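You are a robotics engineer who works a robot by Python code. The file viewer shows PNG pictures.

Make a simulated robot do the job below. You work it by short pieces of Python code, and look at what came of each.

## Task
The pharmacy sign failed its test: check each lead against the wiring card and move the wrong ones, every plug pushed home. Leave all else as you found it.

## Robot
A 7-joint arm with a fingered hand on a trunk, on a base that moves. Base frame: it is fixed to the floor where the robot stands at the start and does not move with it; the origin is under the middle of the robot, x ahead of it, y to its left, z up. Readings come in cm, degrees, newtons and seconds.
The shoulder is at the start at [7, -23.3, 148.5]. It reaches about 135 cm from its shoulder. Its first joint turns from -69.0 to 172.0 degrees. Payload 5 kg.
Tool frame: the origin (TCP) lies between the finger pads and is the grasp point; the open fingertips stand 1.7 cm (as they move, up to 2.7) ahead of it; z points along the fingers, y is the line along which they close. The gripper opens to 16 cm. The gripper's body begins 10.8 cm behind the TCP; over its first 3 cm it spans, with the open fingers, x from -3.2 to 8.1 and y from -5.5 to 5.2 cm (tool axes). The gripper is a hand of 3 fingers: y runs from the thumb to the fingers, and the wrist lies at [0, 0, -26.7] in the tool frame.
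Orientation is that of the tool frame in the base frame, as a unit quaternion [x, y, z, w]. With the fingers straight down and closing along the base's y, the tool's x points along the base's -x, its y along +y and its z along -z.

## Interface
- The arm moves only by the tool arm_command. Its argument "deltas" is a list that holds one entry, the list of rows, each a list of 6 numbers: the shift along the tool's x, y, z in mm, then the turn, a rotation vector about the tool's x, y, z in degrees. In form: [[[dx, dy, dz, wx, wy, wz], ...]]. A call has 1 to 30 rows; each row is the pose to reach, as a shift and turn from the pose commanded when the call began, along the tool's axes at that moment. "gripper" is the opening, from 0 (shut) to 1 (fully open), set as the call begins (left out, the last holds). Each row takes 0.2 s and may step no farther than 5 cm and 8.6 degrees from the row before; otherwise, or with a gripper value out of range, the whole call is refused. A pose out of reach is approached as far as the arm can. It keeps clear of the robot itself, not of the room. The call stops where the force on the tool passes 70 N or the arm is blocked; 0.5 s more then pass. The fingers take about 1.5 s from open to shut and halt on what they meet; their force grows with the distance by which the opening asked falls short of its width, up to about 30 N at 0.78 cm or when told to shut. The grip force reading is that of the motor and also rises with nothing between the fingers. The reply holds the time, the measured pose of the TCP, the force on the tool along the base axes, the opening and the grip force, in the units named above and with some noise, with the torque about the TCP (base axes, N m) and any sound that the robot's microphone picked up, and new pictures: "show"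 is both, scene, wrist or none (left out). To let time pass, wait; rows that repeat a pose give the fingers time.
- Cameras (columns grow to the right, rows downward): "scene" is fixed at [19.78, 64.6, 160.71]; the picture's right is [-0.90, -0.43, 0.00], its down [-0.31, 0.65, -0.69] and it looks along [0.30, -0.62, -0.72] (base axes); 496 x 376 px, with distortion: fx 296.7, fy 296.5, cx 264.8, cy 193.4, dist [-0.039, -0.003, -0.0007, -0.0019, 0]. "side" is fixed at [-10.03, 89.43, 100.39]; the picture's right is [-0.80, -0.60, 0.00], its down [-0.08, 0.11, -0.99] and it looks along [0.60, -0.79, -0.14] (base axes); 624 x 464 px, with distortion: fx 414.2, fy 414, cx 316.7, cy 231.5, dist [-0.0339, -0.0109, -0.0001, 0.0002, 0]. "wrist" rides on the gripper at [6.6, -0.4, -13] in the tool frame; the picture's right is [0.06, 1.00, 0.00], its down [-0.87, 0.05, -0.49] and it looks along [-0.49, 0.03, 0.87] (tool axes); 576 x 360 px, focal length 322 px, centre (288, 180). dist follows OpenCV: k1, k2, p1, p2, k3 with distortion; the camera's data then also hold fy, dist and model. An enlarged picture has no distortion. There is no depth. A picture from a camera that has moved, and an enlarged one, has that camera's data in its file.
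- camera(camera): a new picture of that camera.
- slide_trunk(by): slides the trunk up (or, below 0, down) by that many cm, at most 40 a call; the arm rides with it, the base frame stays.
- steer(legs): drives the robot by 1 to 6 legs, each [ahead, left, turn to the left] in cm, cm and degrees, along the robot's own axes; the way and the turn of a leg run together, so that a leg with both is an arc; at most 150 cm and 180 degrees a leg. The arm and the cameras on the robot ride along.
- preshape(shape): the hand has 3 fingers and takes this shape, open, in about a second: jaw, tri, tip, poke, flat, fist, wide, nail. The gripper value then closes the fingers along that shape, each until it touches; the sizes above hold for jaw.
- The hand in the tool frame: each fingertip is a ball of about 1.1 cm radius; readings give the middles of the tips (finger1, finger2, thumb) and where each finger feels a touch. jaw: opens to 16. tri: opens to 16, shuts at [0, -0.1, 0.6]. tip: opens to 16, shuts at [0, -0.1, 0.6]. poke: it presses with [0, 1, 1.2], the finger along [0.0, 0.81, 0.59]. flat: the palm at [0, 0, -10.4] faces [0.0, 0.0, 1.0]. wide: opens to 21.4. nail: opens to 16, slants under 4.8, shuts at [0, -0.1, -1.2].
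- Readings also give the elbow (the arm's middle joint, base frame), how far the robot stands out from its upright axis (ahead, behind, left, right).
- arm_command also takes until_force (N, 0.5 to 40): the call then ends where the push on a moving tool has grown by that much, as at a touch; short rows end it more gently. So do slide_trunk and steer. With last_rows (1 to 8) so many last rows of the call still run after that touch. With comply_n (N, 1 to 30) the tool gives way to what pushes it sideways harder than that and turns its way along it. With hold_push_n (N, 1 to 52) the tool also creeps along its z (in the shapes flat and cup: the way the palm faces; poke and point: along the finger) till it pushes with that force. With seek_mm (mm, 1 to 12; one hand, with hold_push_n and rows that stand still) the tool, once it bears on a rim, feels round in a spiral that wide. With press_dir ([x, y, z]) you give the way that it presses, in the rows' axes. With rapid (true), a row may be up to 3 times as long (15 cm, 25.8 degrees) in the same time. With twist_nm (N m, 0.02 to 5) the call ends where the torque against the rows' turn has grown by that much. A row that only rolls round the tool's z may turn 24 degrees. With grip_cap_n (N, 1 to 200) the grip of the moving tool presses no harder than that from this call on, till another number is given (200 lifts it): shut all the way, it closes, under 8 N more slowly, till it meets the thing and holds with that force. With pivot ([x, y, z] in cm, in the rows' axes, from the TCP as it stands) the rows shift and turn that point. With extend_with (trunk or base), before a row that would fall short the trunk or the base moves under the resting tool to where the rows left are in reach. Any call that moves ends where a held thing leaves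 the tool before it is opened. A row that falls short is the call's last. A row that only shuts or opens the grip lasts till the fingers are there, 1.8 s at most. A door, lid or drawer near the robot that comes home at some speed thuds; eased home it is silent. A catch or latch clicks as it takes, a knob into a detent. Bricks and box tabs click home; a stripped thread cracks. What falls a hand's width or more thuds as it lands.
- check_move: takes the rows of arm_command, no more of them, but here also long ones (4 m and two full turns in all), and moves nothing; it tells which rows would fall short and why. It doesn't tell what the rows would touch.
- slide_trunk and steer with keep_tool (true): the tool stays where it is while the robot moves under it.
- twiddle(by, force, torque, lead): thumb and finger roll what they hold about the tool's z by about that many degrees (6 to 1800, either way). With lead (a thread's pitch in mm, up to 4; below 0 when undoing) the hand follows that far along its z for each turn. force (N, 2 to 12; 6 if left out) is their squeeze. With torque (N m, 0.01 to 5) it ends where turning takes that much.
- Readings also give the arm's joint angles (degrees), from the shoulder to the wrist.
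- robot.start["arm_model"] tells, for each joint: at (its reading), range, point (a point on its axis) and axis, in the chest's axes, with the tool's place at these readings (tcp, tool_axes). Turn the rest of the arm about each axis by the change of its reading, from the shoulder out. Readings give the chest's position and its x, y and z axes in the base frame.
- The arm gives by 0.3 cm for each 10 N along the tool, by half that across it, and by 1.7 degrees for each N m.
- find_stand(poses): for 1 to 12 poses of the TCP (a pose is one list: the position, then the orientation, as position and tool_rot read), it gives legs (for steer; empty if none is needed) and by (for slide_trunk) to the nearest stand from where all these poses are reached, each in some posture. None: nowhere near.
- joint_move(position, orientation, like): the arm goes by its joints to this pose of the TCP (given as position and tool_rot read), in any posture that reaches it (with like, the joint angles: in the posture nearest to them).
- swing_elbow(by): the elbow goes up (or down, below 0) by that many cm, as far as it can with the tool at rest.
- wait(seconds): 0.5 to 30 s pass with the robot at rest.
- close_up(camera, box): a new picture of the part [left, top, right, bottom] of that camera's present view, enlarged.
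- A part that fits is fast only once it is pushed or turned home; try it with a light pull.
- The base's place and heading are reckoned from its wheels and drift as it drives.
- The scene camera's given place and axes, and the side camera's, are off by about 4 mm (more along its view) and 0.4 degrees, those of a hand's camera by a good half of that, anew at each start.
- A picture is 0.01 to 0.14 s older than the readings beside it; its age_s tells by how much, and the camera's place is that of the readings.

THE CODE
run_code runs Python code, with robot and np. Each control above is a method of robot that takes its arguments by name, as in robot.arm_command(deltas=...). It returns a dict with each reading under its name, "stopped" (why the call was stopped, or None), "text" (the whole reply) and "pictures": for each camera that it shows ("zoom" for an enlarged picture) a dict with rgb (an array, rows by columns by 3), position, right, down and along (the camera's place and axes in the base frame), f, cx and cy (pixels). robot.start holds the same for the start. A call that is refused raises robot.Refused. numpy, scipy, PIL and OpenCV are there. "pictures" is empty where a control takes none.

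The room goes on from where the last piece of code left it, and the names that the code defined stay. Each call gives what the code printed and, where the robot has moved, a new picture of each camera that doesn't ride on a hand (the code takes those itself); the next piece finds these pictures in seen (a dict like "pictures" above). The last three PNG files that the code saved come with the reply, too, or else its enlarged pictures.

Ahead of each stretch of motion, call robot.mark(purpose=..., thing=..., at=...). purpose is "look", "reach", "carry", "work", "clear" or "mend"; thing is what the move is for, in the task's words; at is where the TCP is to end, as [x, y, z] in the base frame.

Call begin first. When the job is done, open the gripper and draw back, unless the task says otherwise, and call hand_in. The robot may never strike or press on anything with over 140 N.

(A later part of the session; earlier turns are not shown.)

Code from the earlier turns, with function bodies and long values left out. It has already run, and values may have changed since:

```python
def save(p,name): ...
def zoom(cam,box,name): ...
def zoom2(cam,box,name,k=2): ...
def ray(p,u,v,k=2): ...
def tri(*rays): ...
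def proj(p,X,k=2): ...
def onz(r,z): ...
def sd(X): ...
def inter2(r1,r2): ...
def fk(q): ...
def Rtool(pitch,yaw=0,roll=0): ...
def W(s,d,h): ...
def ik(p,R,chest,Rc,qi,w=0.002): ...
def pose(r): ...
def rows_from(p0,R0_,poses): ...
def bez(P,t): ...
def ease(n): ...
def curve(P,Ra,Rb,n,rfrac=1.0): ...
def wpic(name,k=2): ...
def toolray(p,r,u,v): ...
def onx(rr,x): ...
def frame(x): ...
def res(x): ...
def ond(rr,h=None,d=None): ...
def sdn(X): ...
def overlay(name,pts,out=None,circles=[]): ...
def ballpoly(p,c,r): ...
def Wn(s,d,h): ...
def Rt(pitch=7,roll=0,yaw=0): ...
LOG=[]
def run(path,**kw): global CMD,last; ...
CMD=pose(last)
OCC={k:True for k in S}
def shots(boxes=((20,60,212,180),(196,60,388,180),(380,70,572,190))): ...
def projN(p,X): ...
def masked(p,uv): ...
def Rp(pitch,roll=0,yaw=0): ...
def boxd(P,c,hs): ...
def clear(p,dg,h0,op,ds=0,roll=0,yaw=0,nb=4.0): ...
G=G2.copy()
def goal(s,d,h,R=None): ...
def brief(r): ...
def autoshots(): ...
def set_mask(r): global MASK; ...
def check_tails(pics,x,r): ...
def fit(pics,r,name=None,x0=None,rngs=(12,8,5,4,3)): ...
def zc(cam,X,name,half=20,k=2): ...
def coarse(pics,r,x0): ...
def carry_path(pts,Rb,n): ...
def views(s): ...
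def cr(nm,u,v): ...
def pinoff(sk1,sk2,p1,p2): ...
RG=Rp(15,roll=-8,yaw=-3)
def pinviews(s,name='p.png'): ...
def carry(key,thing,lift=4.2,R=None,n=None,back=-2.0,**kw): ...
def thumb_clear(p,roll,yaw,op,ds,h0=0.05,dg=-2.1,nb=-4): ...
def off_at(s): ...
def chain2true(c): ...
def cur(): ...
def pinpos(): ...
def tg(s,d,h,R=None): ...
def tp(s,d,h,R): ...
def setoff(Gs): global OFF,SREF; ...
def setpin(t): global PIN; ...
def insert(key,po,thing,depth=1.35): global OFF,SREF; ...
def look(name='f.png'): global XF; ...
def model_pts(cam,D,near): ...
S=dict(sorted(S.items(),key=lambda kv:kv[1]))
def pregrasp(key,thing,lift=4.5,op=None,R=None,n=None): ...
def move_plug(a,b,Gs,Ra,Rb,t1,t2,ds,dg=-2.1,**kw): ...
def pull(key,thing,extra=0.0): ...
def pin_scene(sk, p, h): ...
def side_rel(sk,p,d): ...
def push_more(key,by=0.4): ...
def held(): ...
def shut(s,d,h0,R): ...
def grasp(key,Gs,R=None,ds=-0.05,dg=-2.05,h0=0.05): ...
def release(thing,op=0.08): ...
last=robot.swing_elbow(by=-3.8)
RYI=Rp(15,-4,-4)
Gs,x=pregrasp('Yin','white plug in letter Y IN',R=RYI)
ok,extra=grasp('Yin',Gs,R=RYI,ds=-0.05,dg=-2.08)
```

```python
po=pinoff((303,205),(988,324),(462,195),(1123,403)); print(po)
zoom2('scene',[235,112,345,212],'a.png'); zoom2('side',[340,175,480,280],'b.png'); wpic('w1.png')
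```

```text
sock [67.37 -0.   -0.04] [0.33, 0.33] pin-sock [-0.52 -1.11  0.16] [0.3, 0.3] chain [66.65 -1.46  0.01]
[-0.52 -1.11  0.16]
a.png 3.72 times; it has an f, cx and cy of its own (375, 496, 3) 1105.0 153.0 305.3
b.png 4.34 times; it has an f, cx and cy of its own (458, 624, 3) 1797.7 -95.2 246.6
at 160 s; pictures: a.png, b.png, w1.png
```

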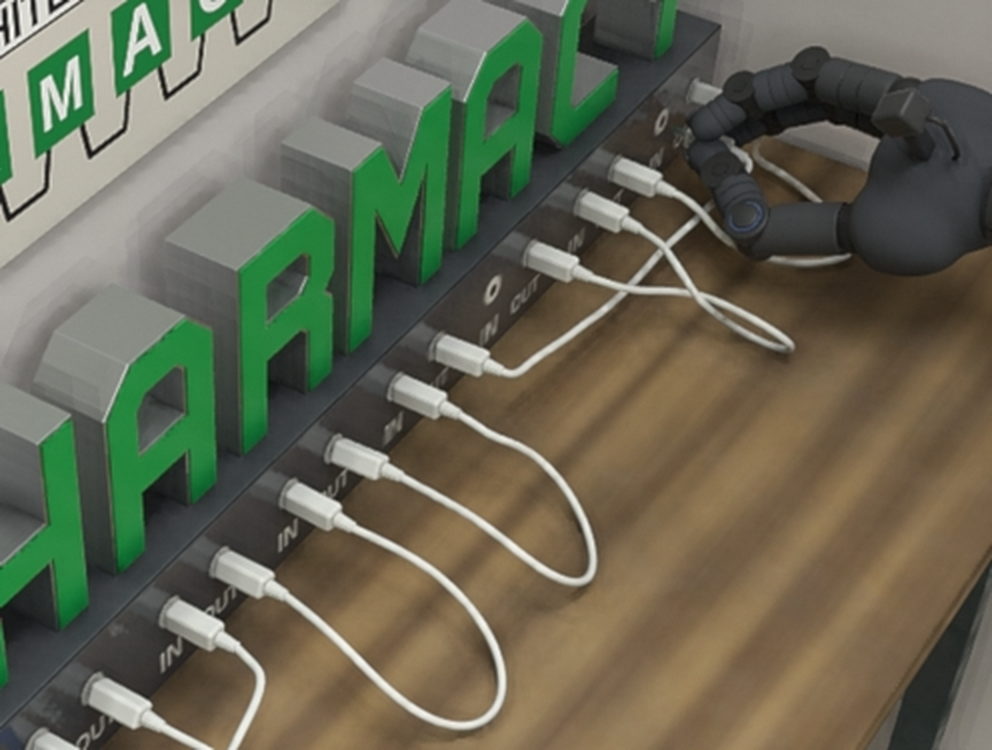

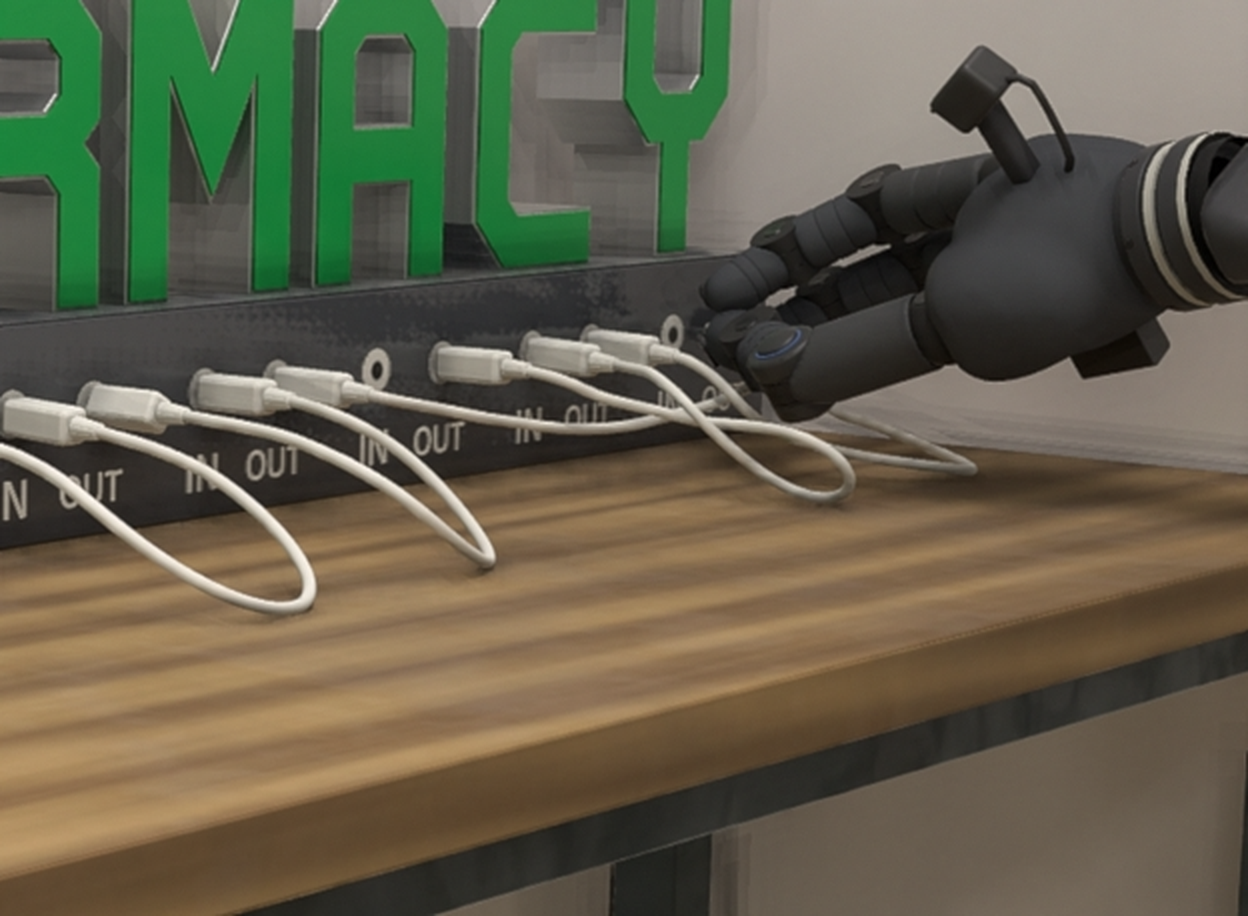

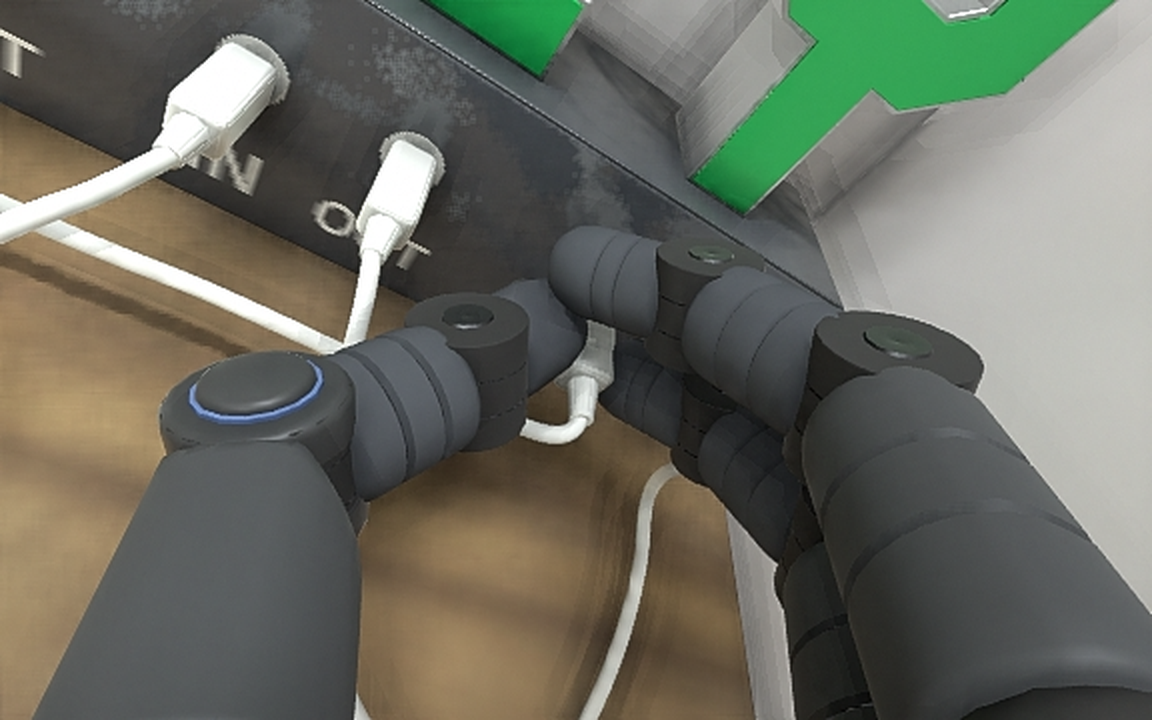

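```python
setpin(np.array([S['Yin'],0,0])+po)
def resync():
    global CMD
    CMD=pose(last); print('resynced',pinpos())
path=carry_path([(66.0,-3.5,2.6),(63,-6.5,4.2),(57,-7.2,4.2),(51.5,-5.5,4.0)],RG,14)
for q in path: print(np.round(chain2true(sdn(q[0]+q[1]@PIN)),1),end=' ')
print()
print(robot.check_move(deltas=[rows_from(*CMD,path)])['text'])
robot.mark(purpose='carry',thing='white lead from M OUT, to the second A IN',at=[float(v) for v in tp(48,0.8,0,RG)[0]])
run(path,until_force=6)
print(last['joint angles'],last.get('elbow'))
zoom2('scene',[235,112,345,212],'a.png'); zoom2('side',[340,175,480,280],'b.png'); wpic('w1.png')
```

```text
PIN [0.15 0.23 3.58]
[66.5 -1.7  0.7] [66.1 -2.4  1.3] [65.5 -3.2  2. ] [64.6 -4.   2.6] [63.4 -4.8  3.1] [62.  -5.4  3.5] [60.5 -5.9  3.8] [58.9 -6.2  3.9] [57.3 -6.3  4. ] [55.8 -6.3  4.1] [54.5 -6.2  4.1] [53.2 -5.9  4.1] [52.3 -5.7  4. ] [51.5 -5.5  4. ] 
every row is in reach
fingertips at the last pose, as now bent (base frame): [[43.6, -27.8, 92.3], [42.9, -30.6, 90.6], [43.3, -27.6, 90.4]]
t 167.7 G [51.52 -7.97  3.84] rot [ 0.11 -0.27 -0.16] F [ 0.58  0.19 -0.8 ] M [-0.03  0.01  0.01] open 0.0 grip 13.3 stop None
    fingertips: [[1.51, 0.08, 0.34], [-1.48, 1.39, 0.78], [0.02, -0.96, 0.4]] | touch: [-, [-1.06, 0.81, 0.73], [-0.17, -0.3, 0.51]]
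[-10.7, 20.0, -2.2, 108.3, 9.0, -24.2, 72.3] [-33.93, -18.15, 96.05]
a.png 3.72 times; it has an f, cx and cy of its own (375, 496, 3) 1105.0 153.0 305.3
b.png 4.34 times; it has an f, cx and cy of its own (458, 624, 3) 1797.7 -95.2 246.6
at 168 s; pictures: scene, side, a.png, b.png, w1.png
```

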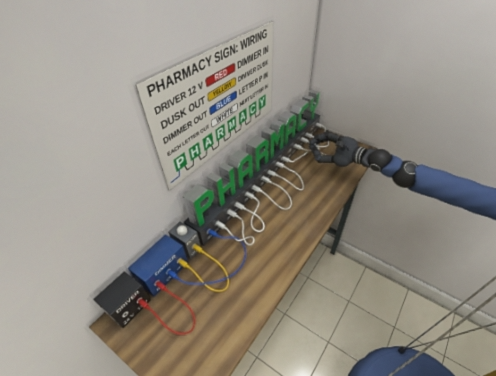

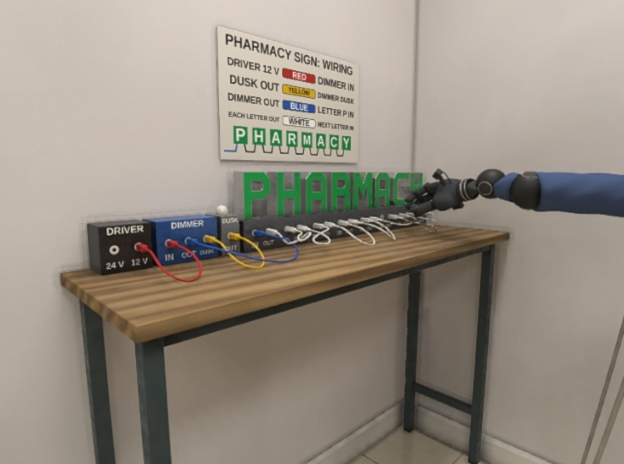

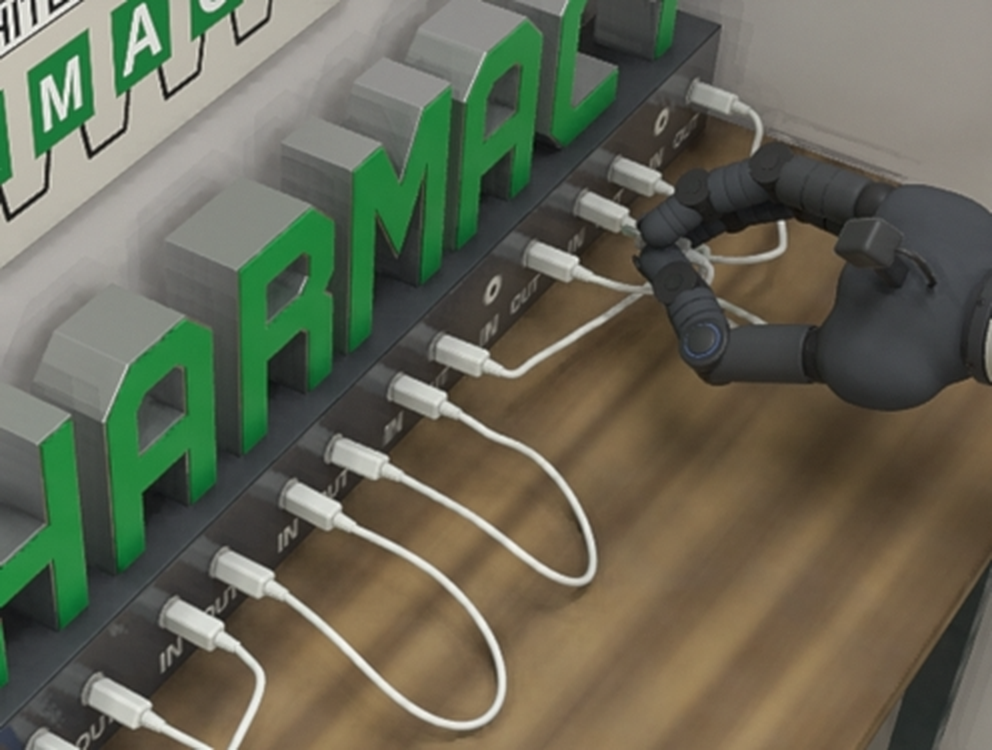

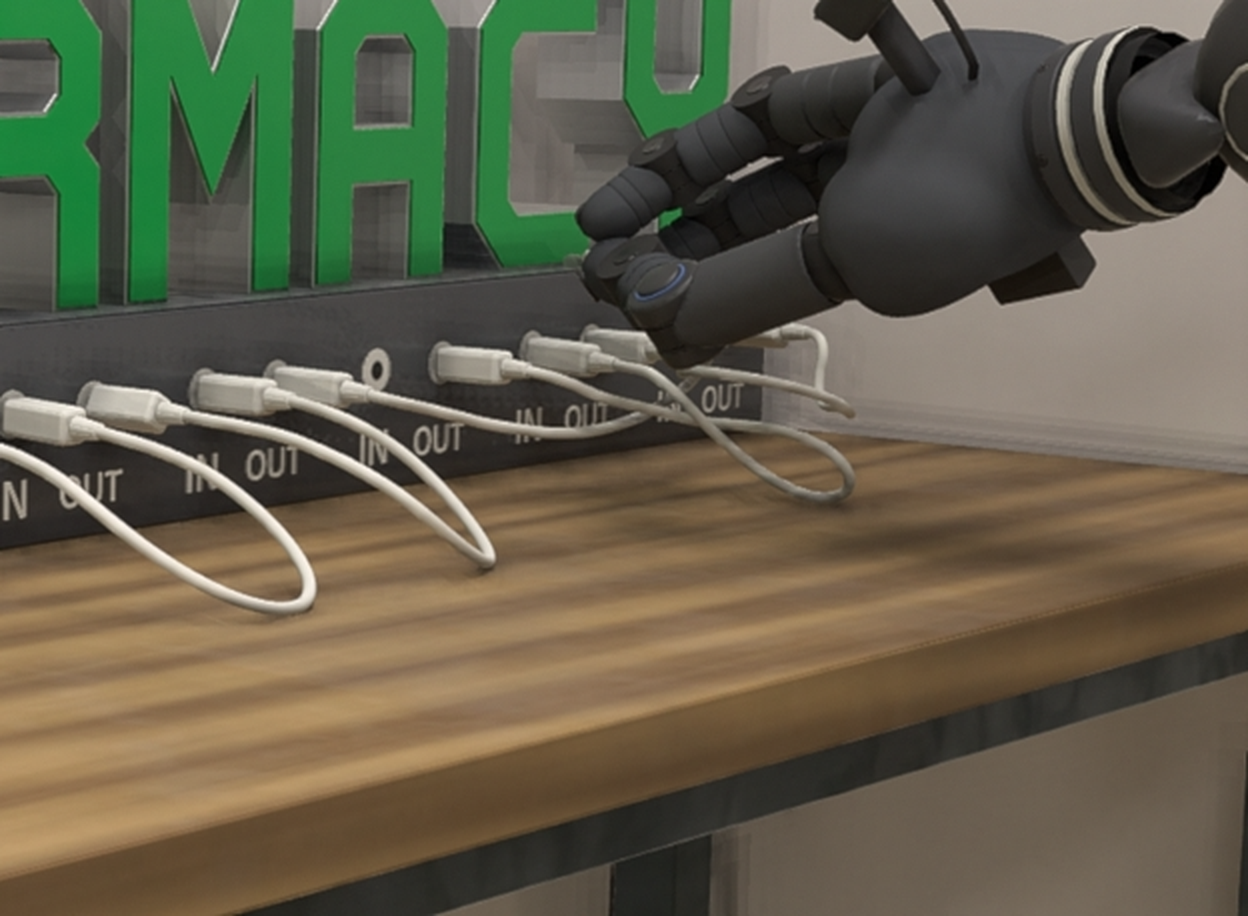

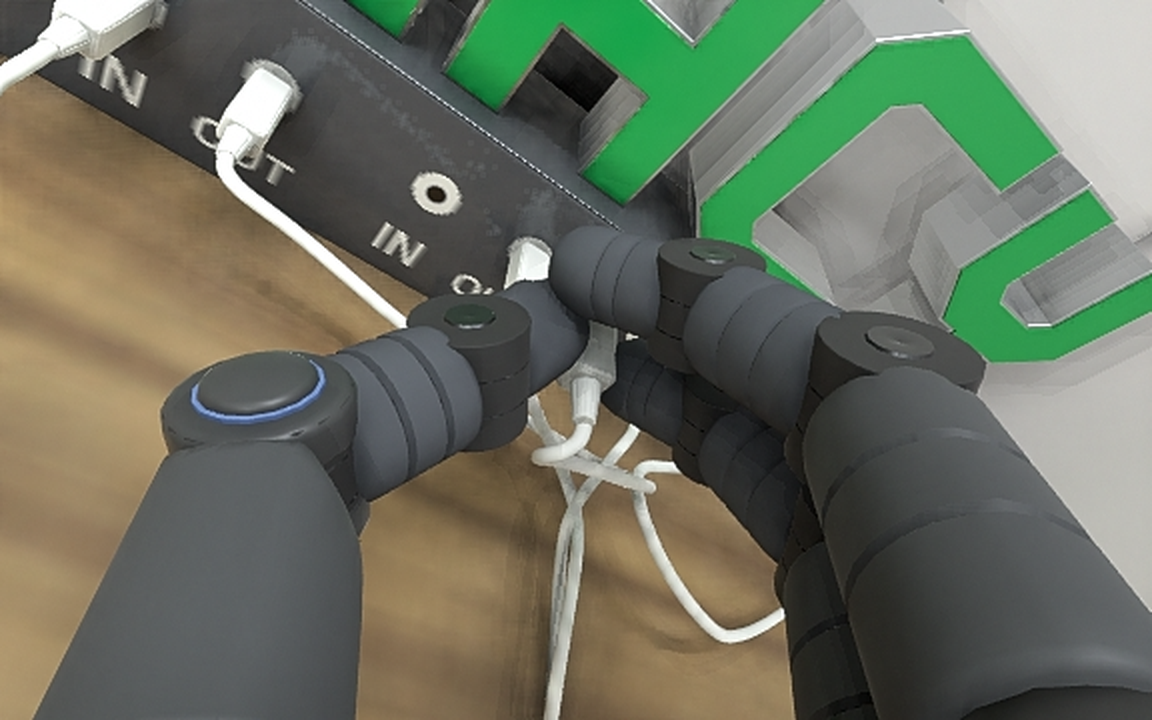

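```python
path=carry_path([(49.0,-4.2,3.8),(47.9,-2.4,2.6),(47.9,-1.5,0.8),(48,-0.9,0)],RG,7)
run(path,until_force=6)
pinviews(48); wpic('w1.png'); zoom2('scene',[235,112,345,212],'a.png')
```

```text
t 171.3 G [47.87 -3.42 -0.14] rot [ 0.08 -0.32 -0.34] F [ 1.32 -0.01 -0.4 ] M [ 0.   -0.07  0.01] open 0.0 grip 13.3 stop None
    fingertips: [[1.52, 0.24, 0.3], [-1.48, 1.39, 0.78], [0.02, -0.96, 0.4]] | touch: [-, [-1.1, 0.85, 0.69], [-0.22, -0.32, 0.48]]
a.png 3.72 times; it has an f, cx and cy of its own (375, 496, 3) 1105.0 153.0 305.3
at 173 s; pictures: scene, side, p.png, w1.png, a.png
```

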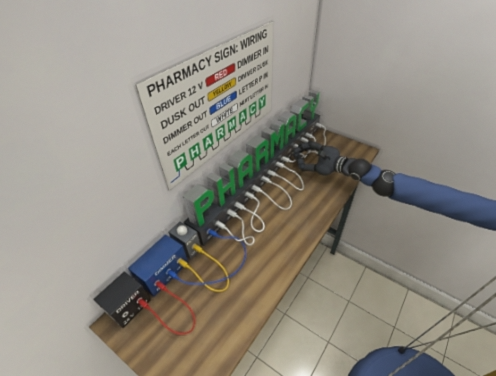

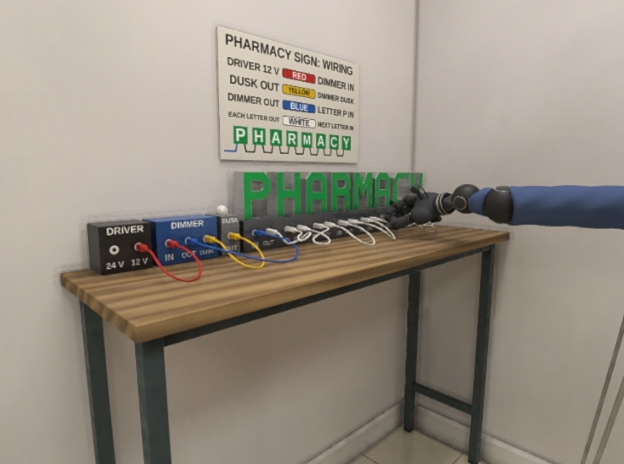

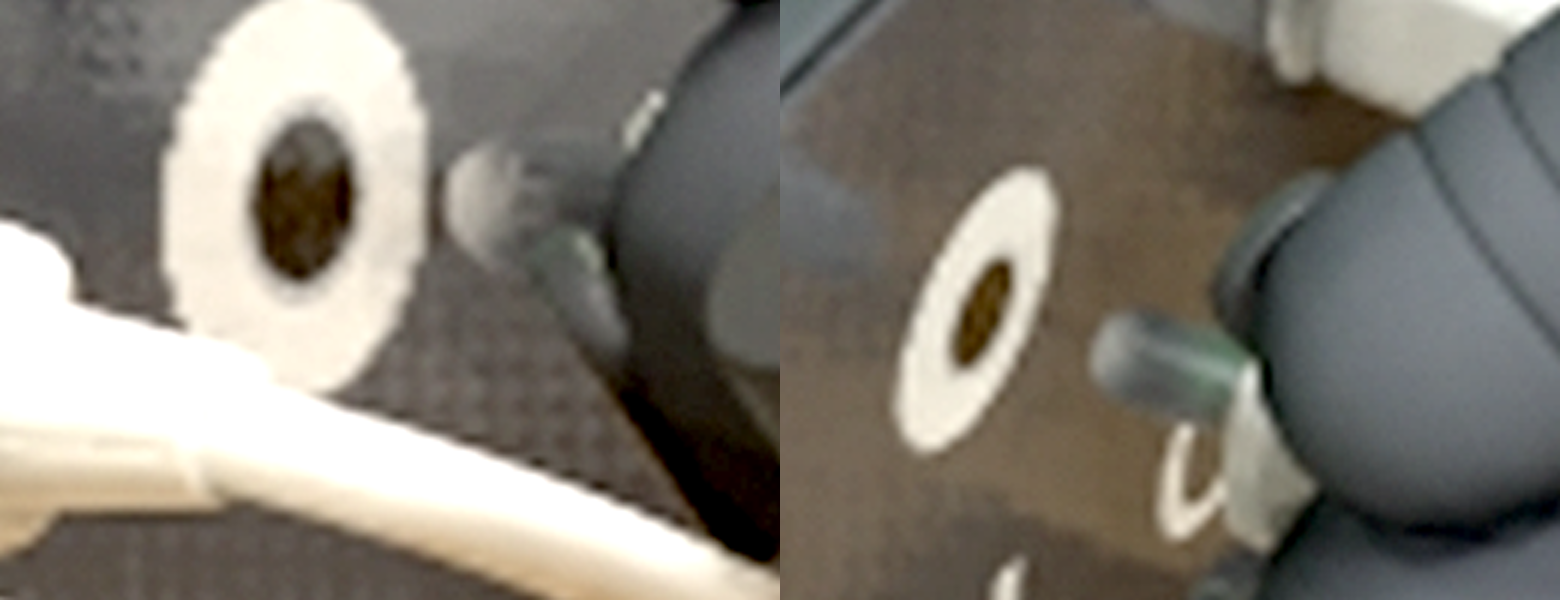

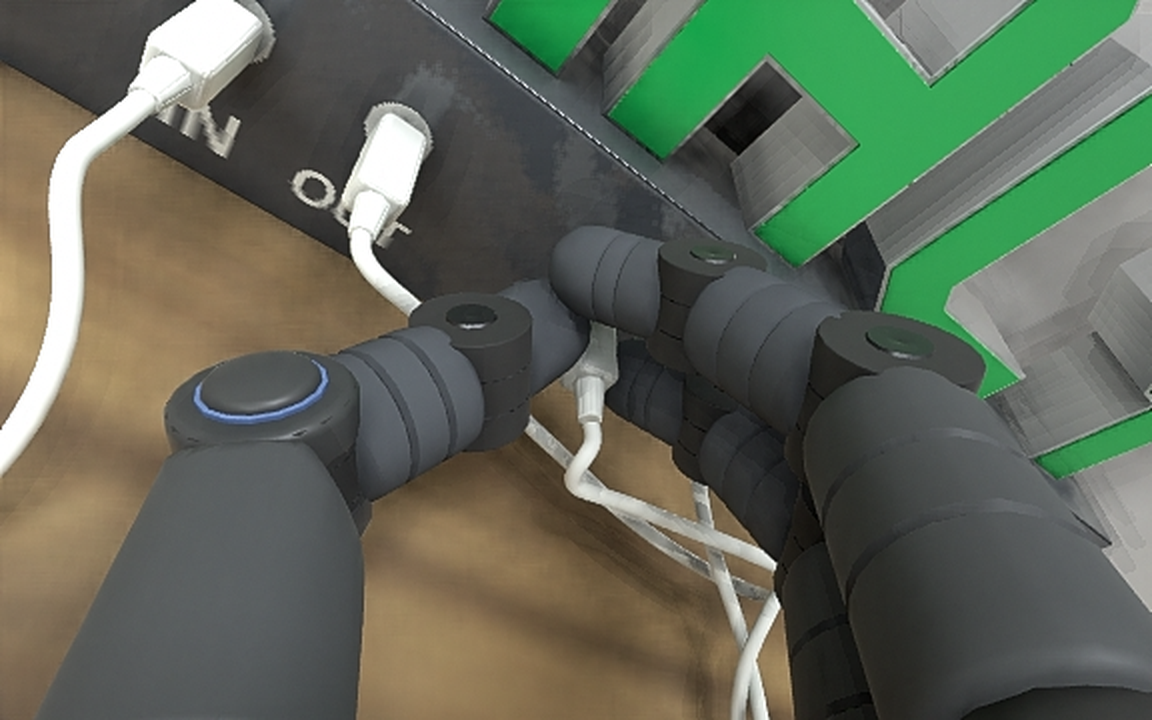

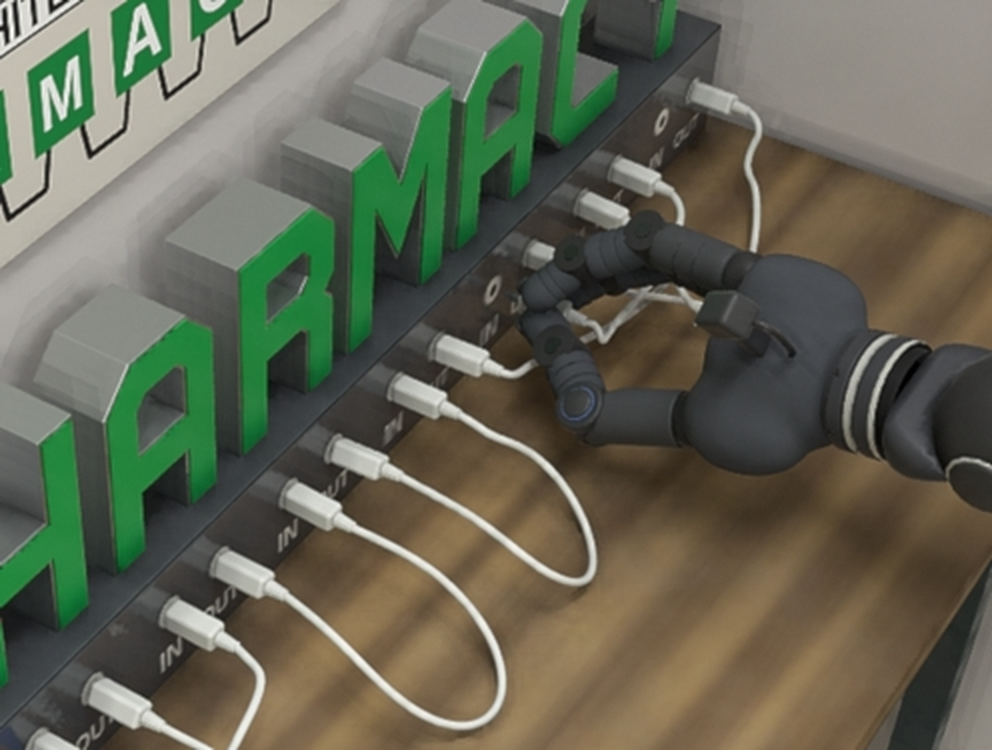

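```python
po=pinoff((302,200),(978,311),(458,196),(1103,345))
if np.abs(po[[0,2]]).max()<0.5:
    ok=insert('A2in',po,'white plug into the second A IN',depth=1.45); print(ok,last['text'][-300:])
    wpic('w1.png'); zoom2('scene',[235,112,345,212],'a.png')
```

```text
sock [48.22  0.04 -0.05] [0.32, 0.32] pin-sock [ 0.02 -0.73  0.07] [0.29, 0.29] chain [48.  -0.9  0. ]
t 174.9 G [47.89 -2.02 -0.47] rot [-0.28 -0.32 -0.28] F [  0.89 -21.2    1.  ] M [-0.09 -0.05 -0.06] open 0.0 grip 30.0 stop None
    fingertips: [[1.43, 0.01, 0.18], [-1.56, 1.49, 0.71], [-0.02, -0.78, 0.18]] | touch: [-, [-1.19, 0.94, 0.66], [-0.11, -0.2, 0.39]]
False a turn about the tool's z of: [110.0, -280.0]
trunk travel left (down, up): [-87.5, 6.5]
robot x, y, heading: [-28.53, 23.46, -8.1]
stands out: [86.7, 28.0, 28.0, 46.9]
chest position: [-28.66, 23.29, 148.35]
chest axes: [[0.9896, -0.1435, -0.0003], [0.1435, 0.9896, 0.0036], [-0.0002, -0.0036, 1.0]]
a.png 3.72 times; it has an f, cx and cy of its own (375, 496, 3) 1105.0 153.0 305.3
at 175 s; pictures: scene, side, w1.png, a.png
```

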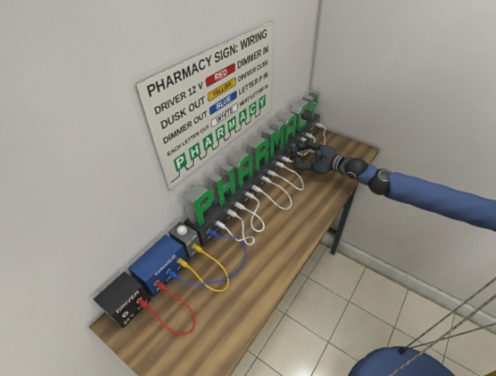

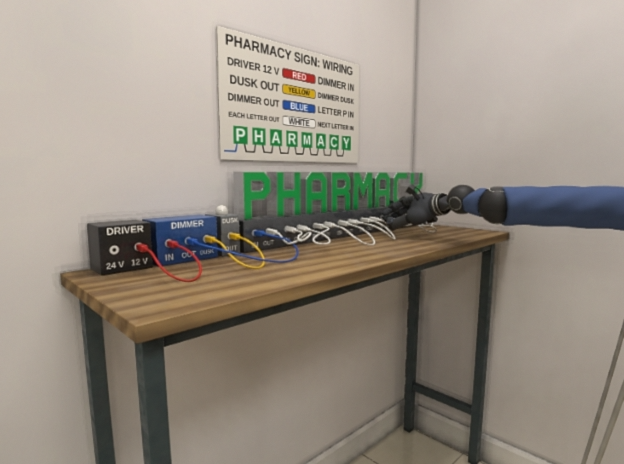

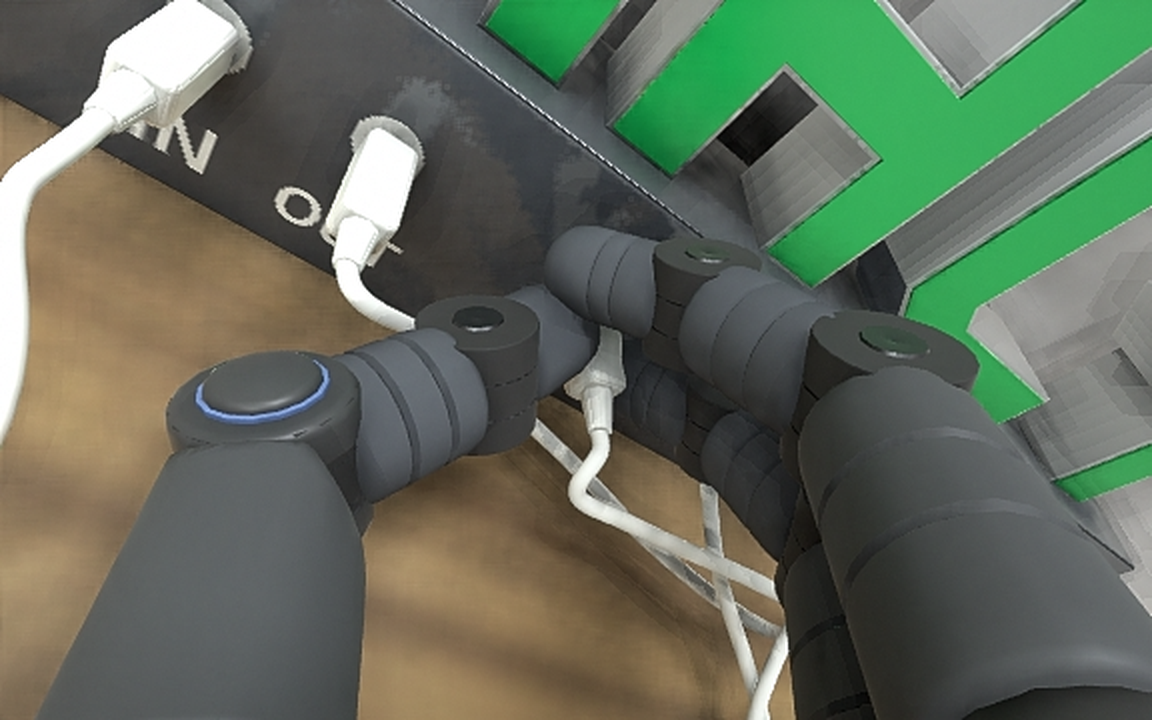

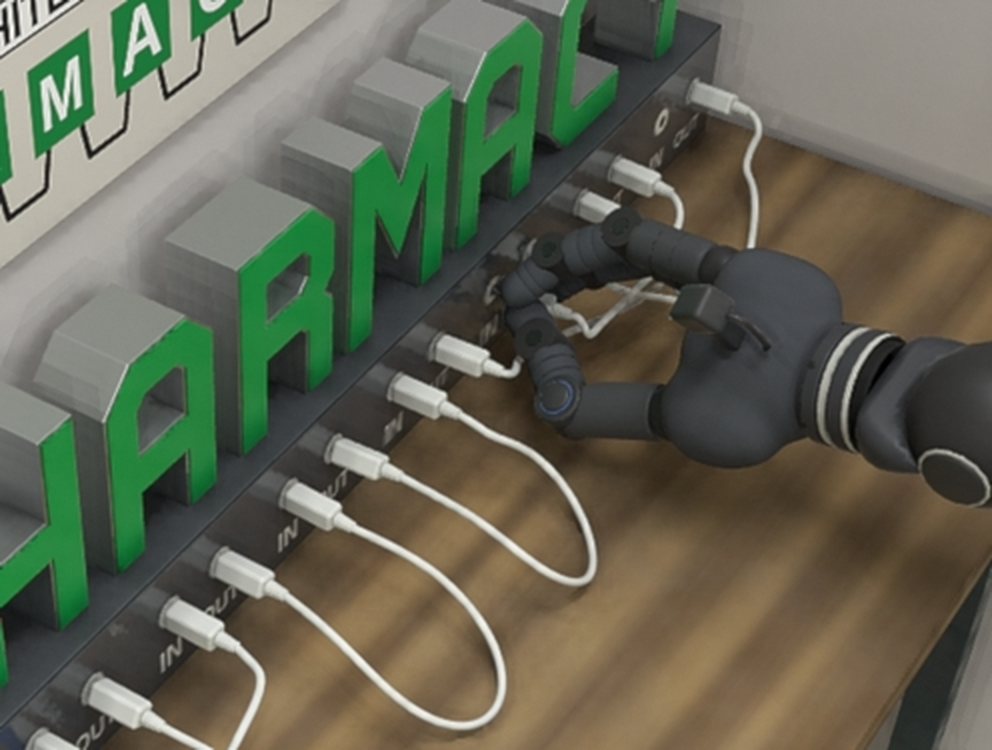

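```python
print(last['text'][:600]); pinviews(48); print(pinpos(),cur())
for c,l in LOG[-60:]:
    if 'snap' in l['text']: 
        print(l['time'] if 'time' in l else '', np.round(l['force'],1), np.round(sdn(pose(l)[0]+pose(l)[1]@G),2))
```

```text
time: 174.9
position: [49.27, -25.82, 86.93]
tool_rot: [0.78, 0.137, 0.548, 0.269]
contact_force: [-21.1, 2.2, 1.0]
moment: [-0.04, 0.1, -0.06]
opening: 0.0
grip_force: 30.0
shape: tip
fingertips: [[1.43, 0.01, 0.18], [-1.56, 1.49, 0.71], [-0.02, -0.78, 0.18]]
touch: [-, [-1.19, 0.94, 0.66], [-0.11, -0.2, 0.39]]
joint angles: [-3.9, 16.4, -6.0, 98.8, 11.1, -21.2, 69.1]
elbow: [-27.04, -15.34, 94.17]
joints allow a turn about the tool's z of: [110.0, -280.0]
trunk travel left (down, up): [-87.5, 6.5]
robot x, y, heading: [-28.53, 23.46, -8.1]
stands out: [86.7, 28.0, 28.0, 46.9]
chest position:
[48.    1.45  0.  ] [47.93 -1.72 -0.1 ]
Traceback (most recent call last):
  File "code87", line 4, in <module>
    print(l['time'] if 'time' in l else '', np.round(l['force'],1), np.round(sdn(pose(l)[0]+pose(l)[1]@G),2))
                                                     ~^^^^^^^^^
KeyError: 'force'
at 175 s; pictures: p.png
```

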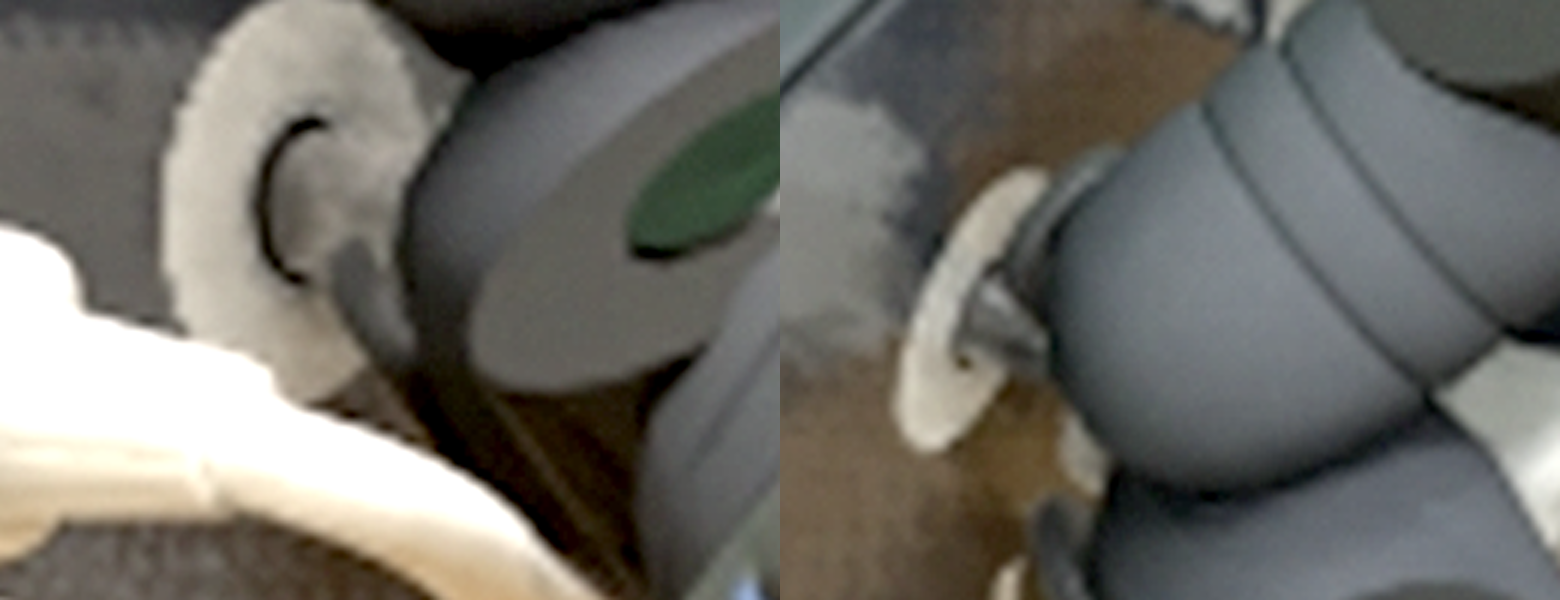

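```python
for i,(c,l) in enumerate(LOG):
    if 'snap' in l['text'] or i>=len(LOG)-2:
        for j in (i-1,i):
            c2,l2=LOG[j]; p,R=pose(l2)
            print('   ' if j<i else 'SN ',l2['time'], np.round(l2['contact_force'],1),'meas',np.round(sdn(p+R@G),2),'cmd',np.round(sdn(c2[0]+c2[1]@G),2),l2['fingertips'][1:],l2['stopped'])
zoom2('side',[365,203,405,233],'b.png'); zoom2('scene',[282,138,318,165],'a.png')
```

```text
28.4 [ 0.6  2.1 -0.4] meas [71.1  -3.63  0.  ] cmd [70.97 -3.56 -0.03] [[-1.44, 1.2, 0.72], [0.02, -1.24, 0.27]] None
SN  30.3 [-11.6   0.9  -0.6] meas [71.   -1.84 -0.05] cmd [70.97 -1.36 -0.11] [[-1.45, 1.32, 0.52], [-0.11, -1.08, 0.23]] None
    42.1 [-0.6  1.6  0.6] meas [57.3  -3.42  0.13] cmd [57.32 -3.61  0.01] [[-1.52, 1.37, 0.64], [0.09, -1.02, 0.29]] None
SN  44.6 [-11.7   2.1   1.9] meas [57.42 -1.85 -0.16] cmd [57.52 -1.46 -0.17] [[-1.52, 1.37, 0.64], [-0.03, -1.0, 0.2]] None
    57.3 [0.6 0.1 0.5] meas [47.68 -3.14  0.01] cmd [47.64 -3.39 -0.04] [[-1.45, 1.22, 0.72], [0.04, -1.15, 0.21]] None
SN  59.5 [-12.9   3.6   1.6] meas [47.91 -1.79 -0.19] cmd [47.87 -1.33 -0.22] [[-1.45, 1.22, 0.72], [0.04, -1.15, 0.21]] None
    70.6 [ 0.8 -0.1 -0.2] meas [22.47 -3.41 -0.13] cmd [22.35 -3.53 -0.05] [[-1.51, 1.47, 0.68], [0.04, -0.98, 0.29]] None
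SN  72.1 [-10.    2.7  -0.1] meas [22.19 -1.56 -0.34] cmd [22.31 -1.44 -0.25] [[-1.43, 1.32, 0.62], [0.05, -1.05, 0.26]] None
    83.2 [-1.   0.8 -0.6] meas [12.79 -3.09  0.1 ] cmd [12.75 -3.26  0.19] [[-1.49, 1.23, 0.65], [-0.07, -1.1, 0.44]] None
SN  84.3 [-10.3   0.3   1. ] meas [12.6  -2.16  0.07] cmd [12.65 -1.73  0.19] [[-1.49, 1.23, 0.65], [-0.07, -1.04, 0.26]] None
    98.8 [-10.7   0.4   0.1] meas [-1.2  -1.53 -0.1 ] cmd [-1.13 -1.36  0.13] [[-1.47, 1.28, 0.69], [-0.01, -0.9, 0.31]] None
SN  99.4 [-12.6   3.9  -1.7] meas [-1.29 -1.32 -0.12] cmd [-1.13 -0.96  0.13] [[-1.47, 1.28, 0.69], [-0.01, -0.9, 0.31]] None
    109.0 [ 0.2 -0.8  0.2] meas [ 8.26 -3.1   0.07] cmd [ 8.41 -3.47  0.16] [[-1.53, 1.38, 0.71], [-0.01, -1.05, 0.24]] None
SN  110.6 [-14.1   4.4  -0.7] meas [ 8.48 -1.5   0.06] cmd [ 8.67 -1.14  0.03] [[-1.47, 1.22, 0.55], [0.01, -0.94, 0.16]] None
    129.7 [ 0.3 -0.2 -0.6] meas [12.61 -3.57  0.04] cmd [12.61 -3.74  0.07] [[-1.56, 1.29, 0.72], [-0.05, -1.2, 0.32]] None
SN  133.6 [-12.    1.7   1.3] meas [12.48 -1.63 -0.25] cmd [12.58 -1.38 -0.  ] [[-1.51, 1.24, 0.78], [-0.01, -1.05, 0.37]] None
    147.9 [-19.    4.7   0.3] meas [32.03 -1.79 -0.11] cmd [32.23 -1.12  0.04] [[-1.54, 1.58, 0.66], [0.02, -0.67, 0.28]] None
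SN  148.8 [-16.2   5.9   0.6] meas [32.11 -1.31 -0.13] cmd [32.23 -0.82  0.04] [[-1.5, 1.42, 0.74], [-0.1, -0.74, 0.23]] None
    167.7 [ 0.1 -0.6 -0.8] meas [51.52 -7.97  3.84] cmd [51.5  -8.16  3.78] [[-1.48, 1.39, 0.78], [0.02, -0.96, 0.4]] None
SN  171.3 [-0.2 -1.3 -0.4] meas [47.87 -3.42 -0.14] cmd [47.93 -3.56 -0.22] [[-1.48, 1.39, 0.78], [0.02, -0.96, 0.4]] None
    171.3 [-0.2 -1.3 -0.4] meas [47.87 -3.42 -0.14] cmd [47.93 -3.56 -0.22] [[-1.48, 1.39, 0.78], [0.02, -0.96, 0.4]] None
SN  174.9 [-21.1   2.2   1. ] meas [47.89 -2.02 -0.47] cmd [47.9  -1.38 -0.3 ] [[-1.56, 1.49, 0.71], [-0.02, -0.78, 0.18]] None
b.png 14.90 times; it has an f, cx and cy of its own (458, 624, 3) 6171.9 -706.9 430.3
a.png 13.72 times; it has an f, cx and cy of its own (375, 496, 3) 4070.9 -236.4 764.1
at 175 s; pictures: b.png, a.png
```

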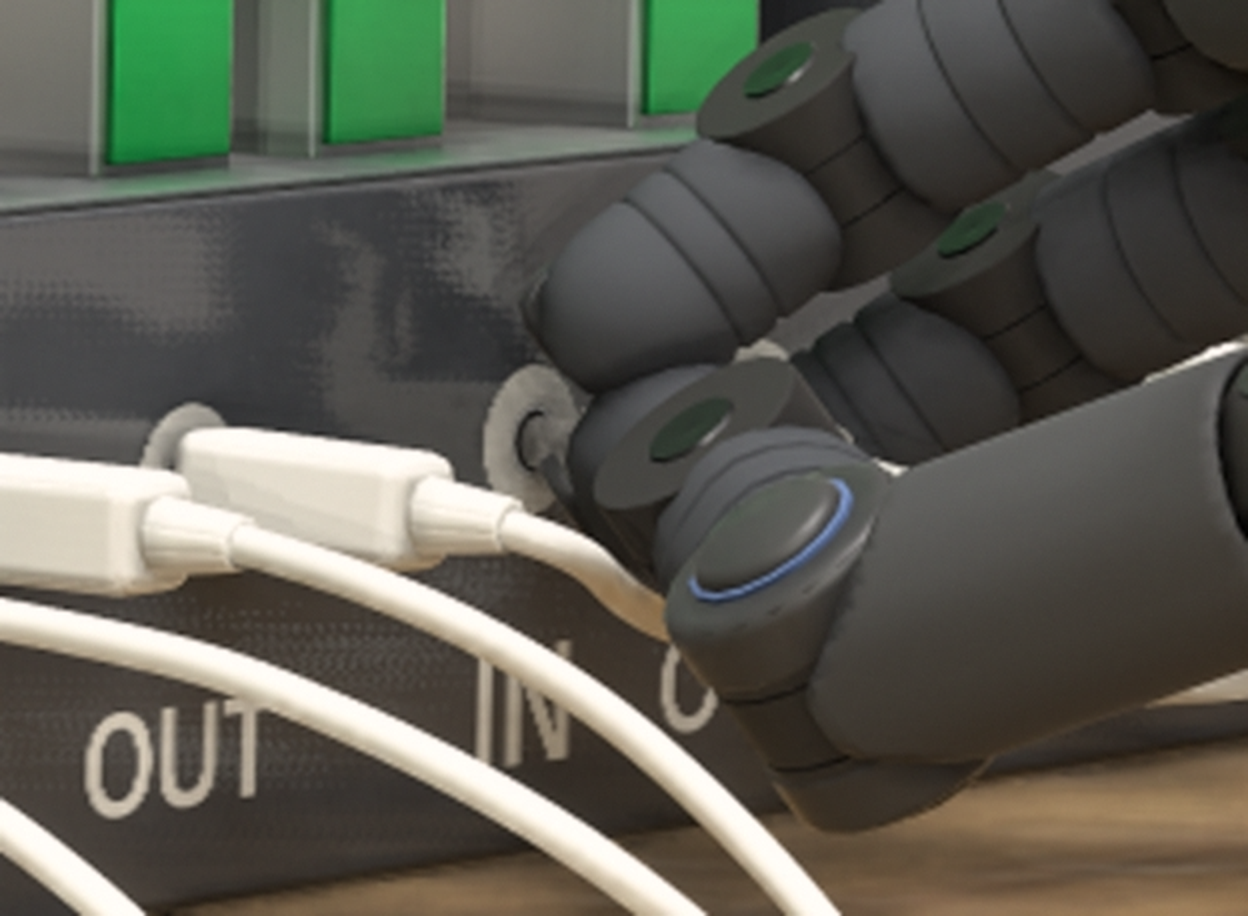

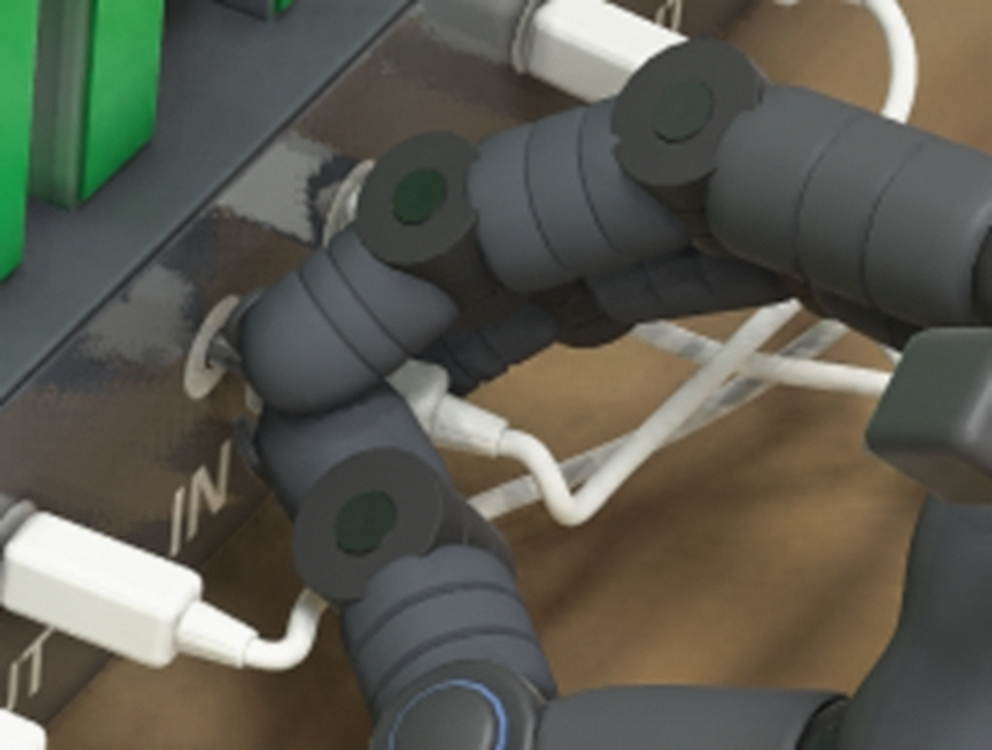

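```python
R=CMD[1]
run([tp(48,1.55,0.15,R),tp(48,1.75,0.22,R)],until_force=12)
print('snap' in last['text'],[l for l in last['text'].split('\n') if 'sound' in l or 'snap' in l])
pinviews(48); zoom2('scene',[282,138,318,165],'a.png')
```

```text
t 175.6 G [48.09 -1.9  -0.32] rot [-0.41  0.03 -0.2 ] F [ -0.14 -25.89   0.  ] M [-0.17 -0.04 -0.13] open 0.01 grip 29.6 stop None
    fingertips: [[1.52, 0.04, 0.31], [-1.56, 1.49, 0.71], [-0.02, -0.78, 0.18]] | touch: [-, [-1.22, 1.03, 0.66], [-0.06, -0.21, 0.41]]
False []
a.png 13.72 times; it has an f, cx and cy of its own (375, 496, 3) 4070.9 -236.4 764.1
at 176 s; pictures: scene, side, p.png, a.png
```

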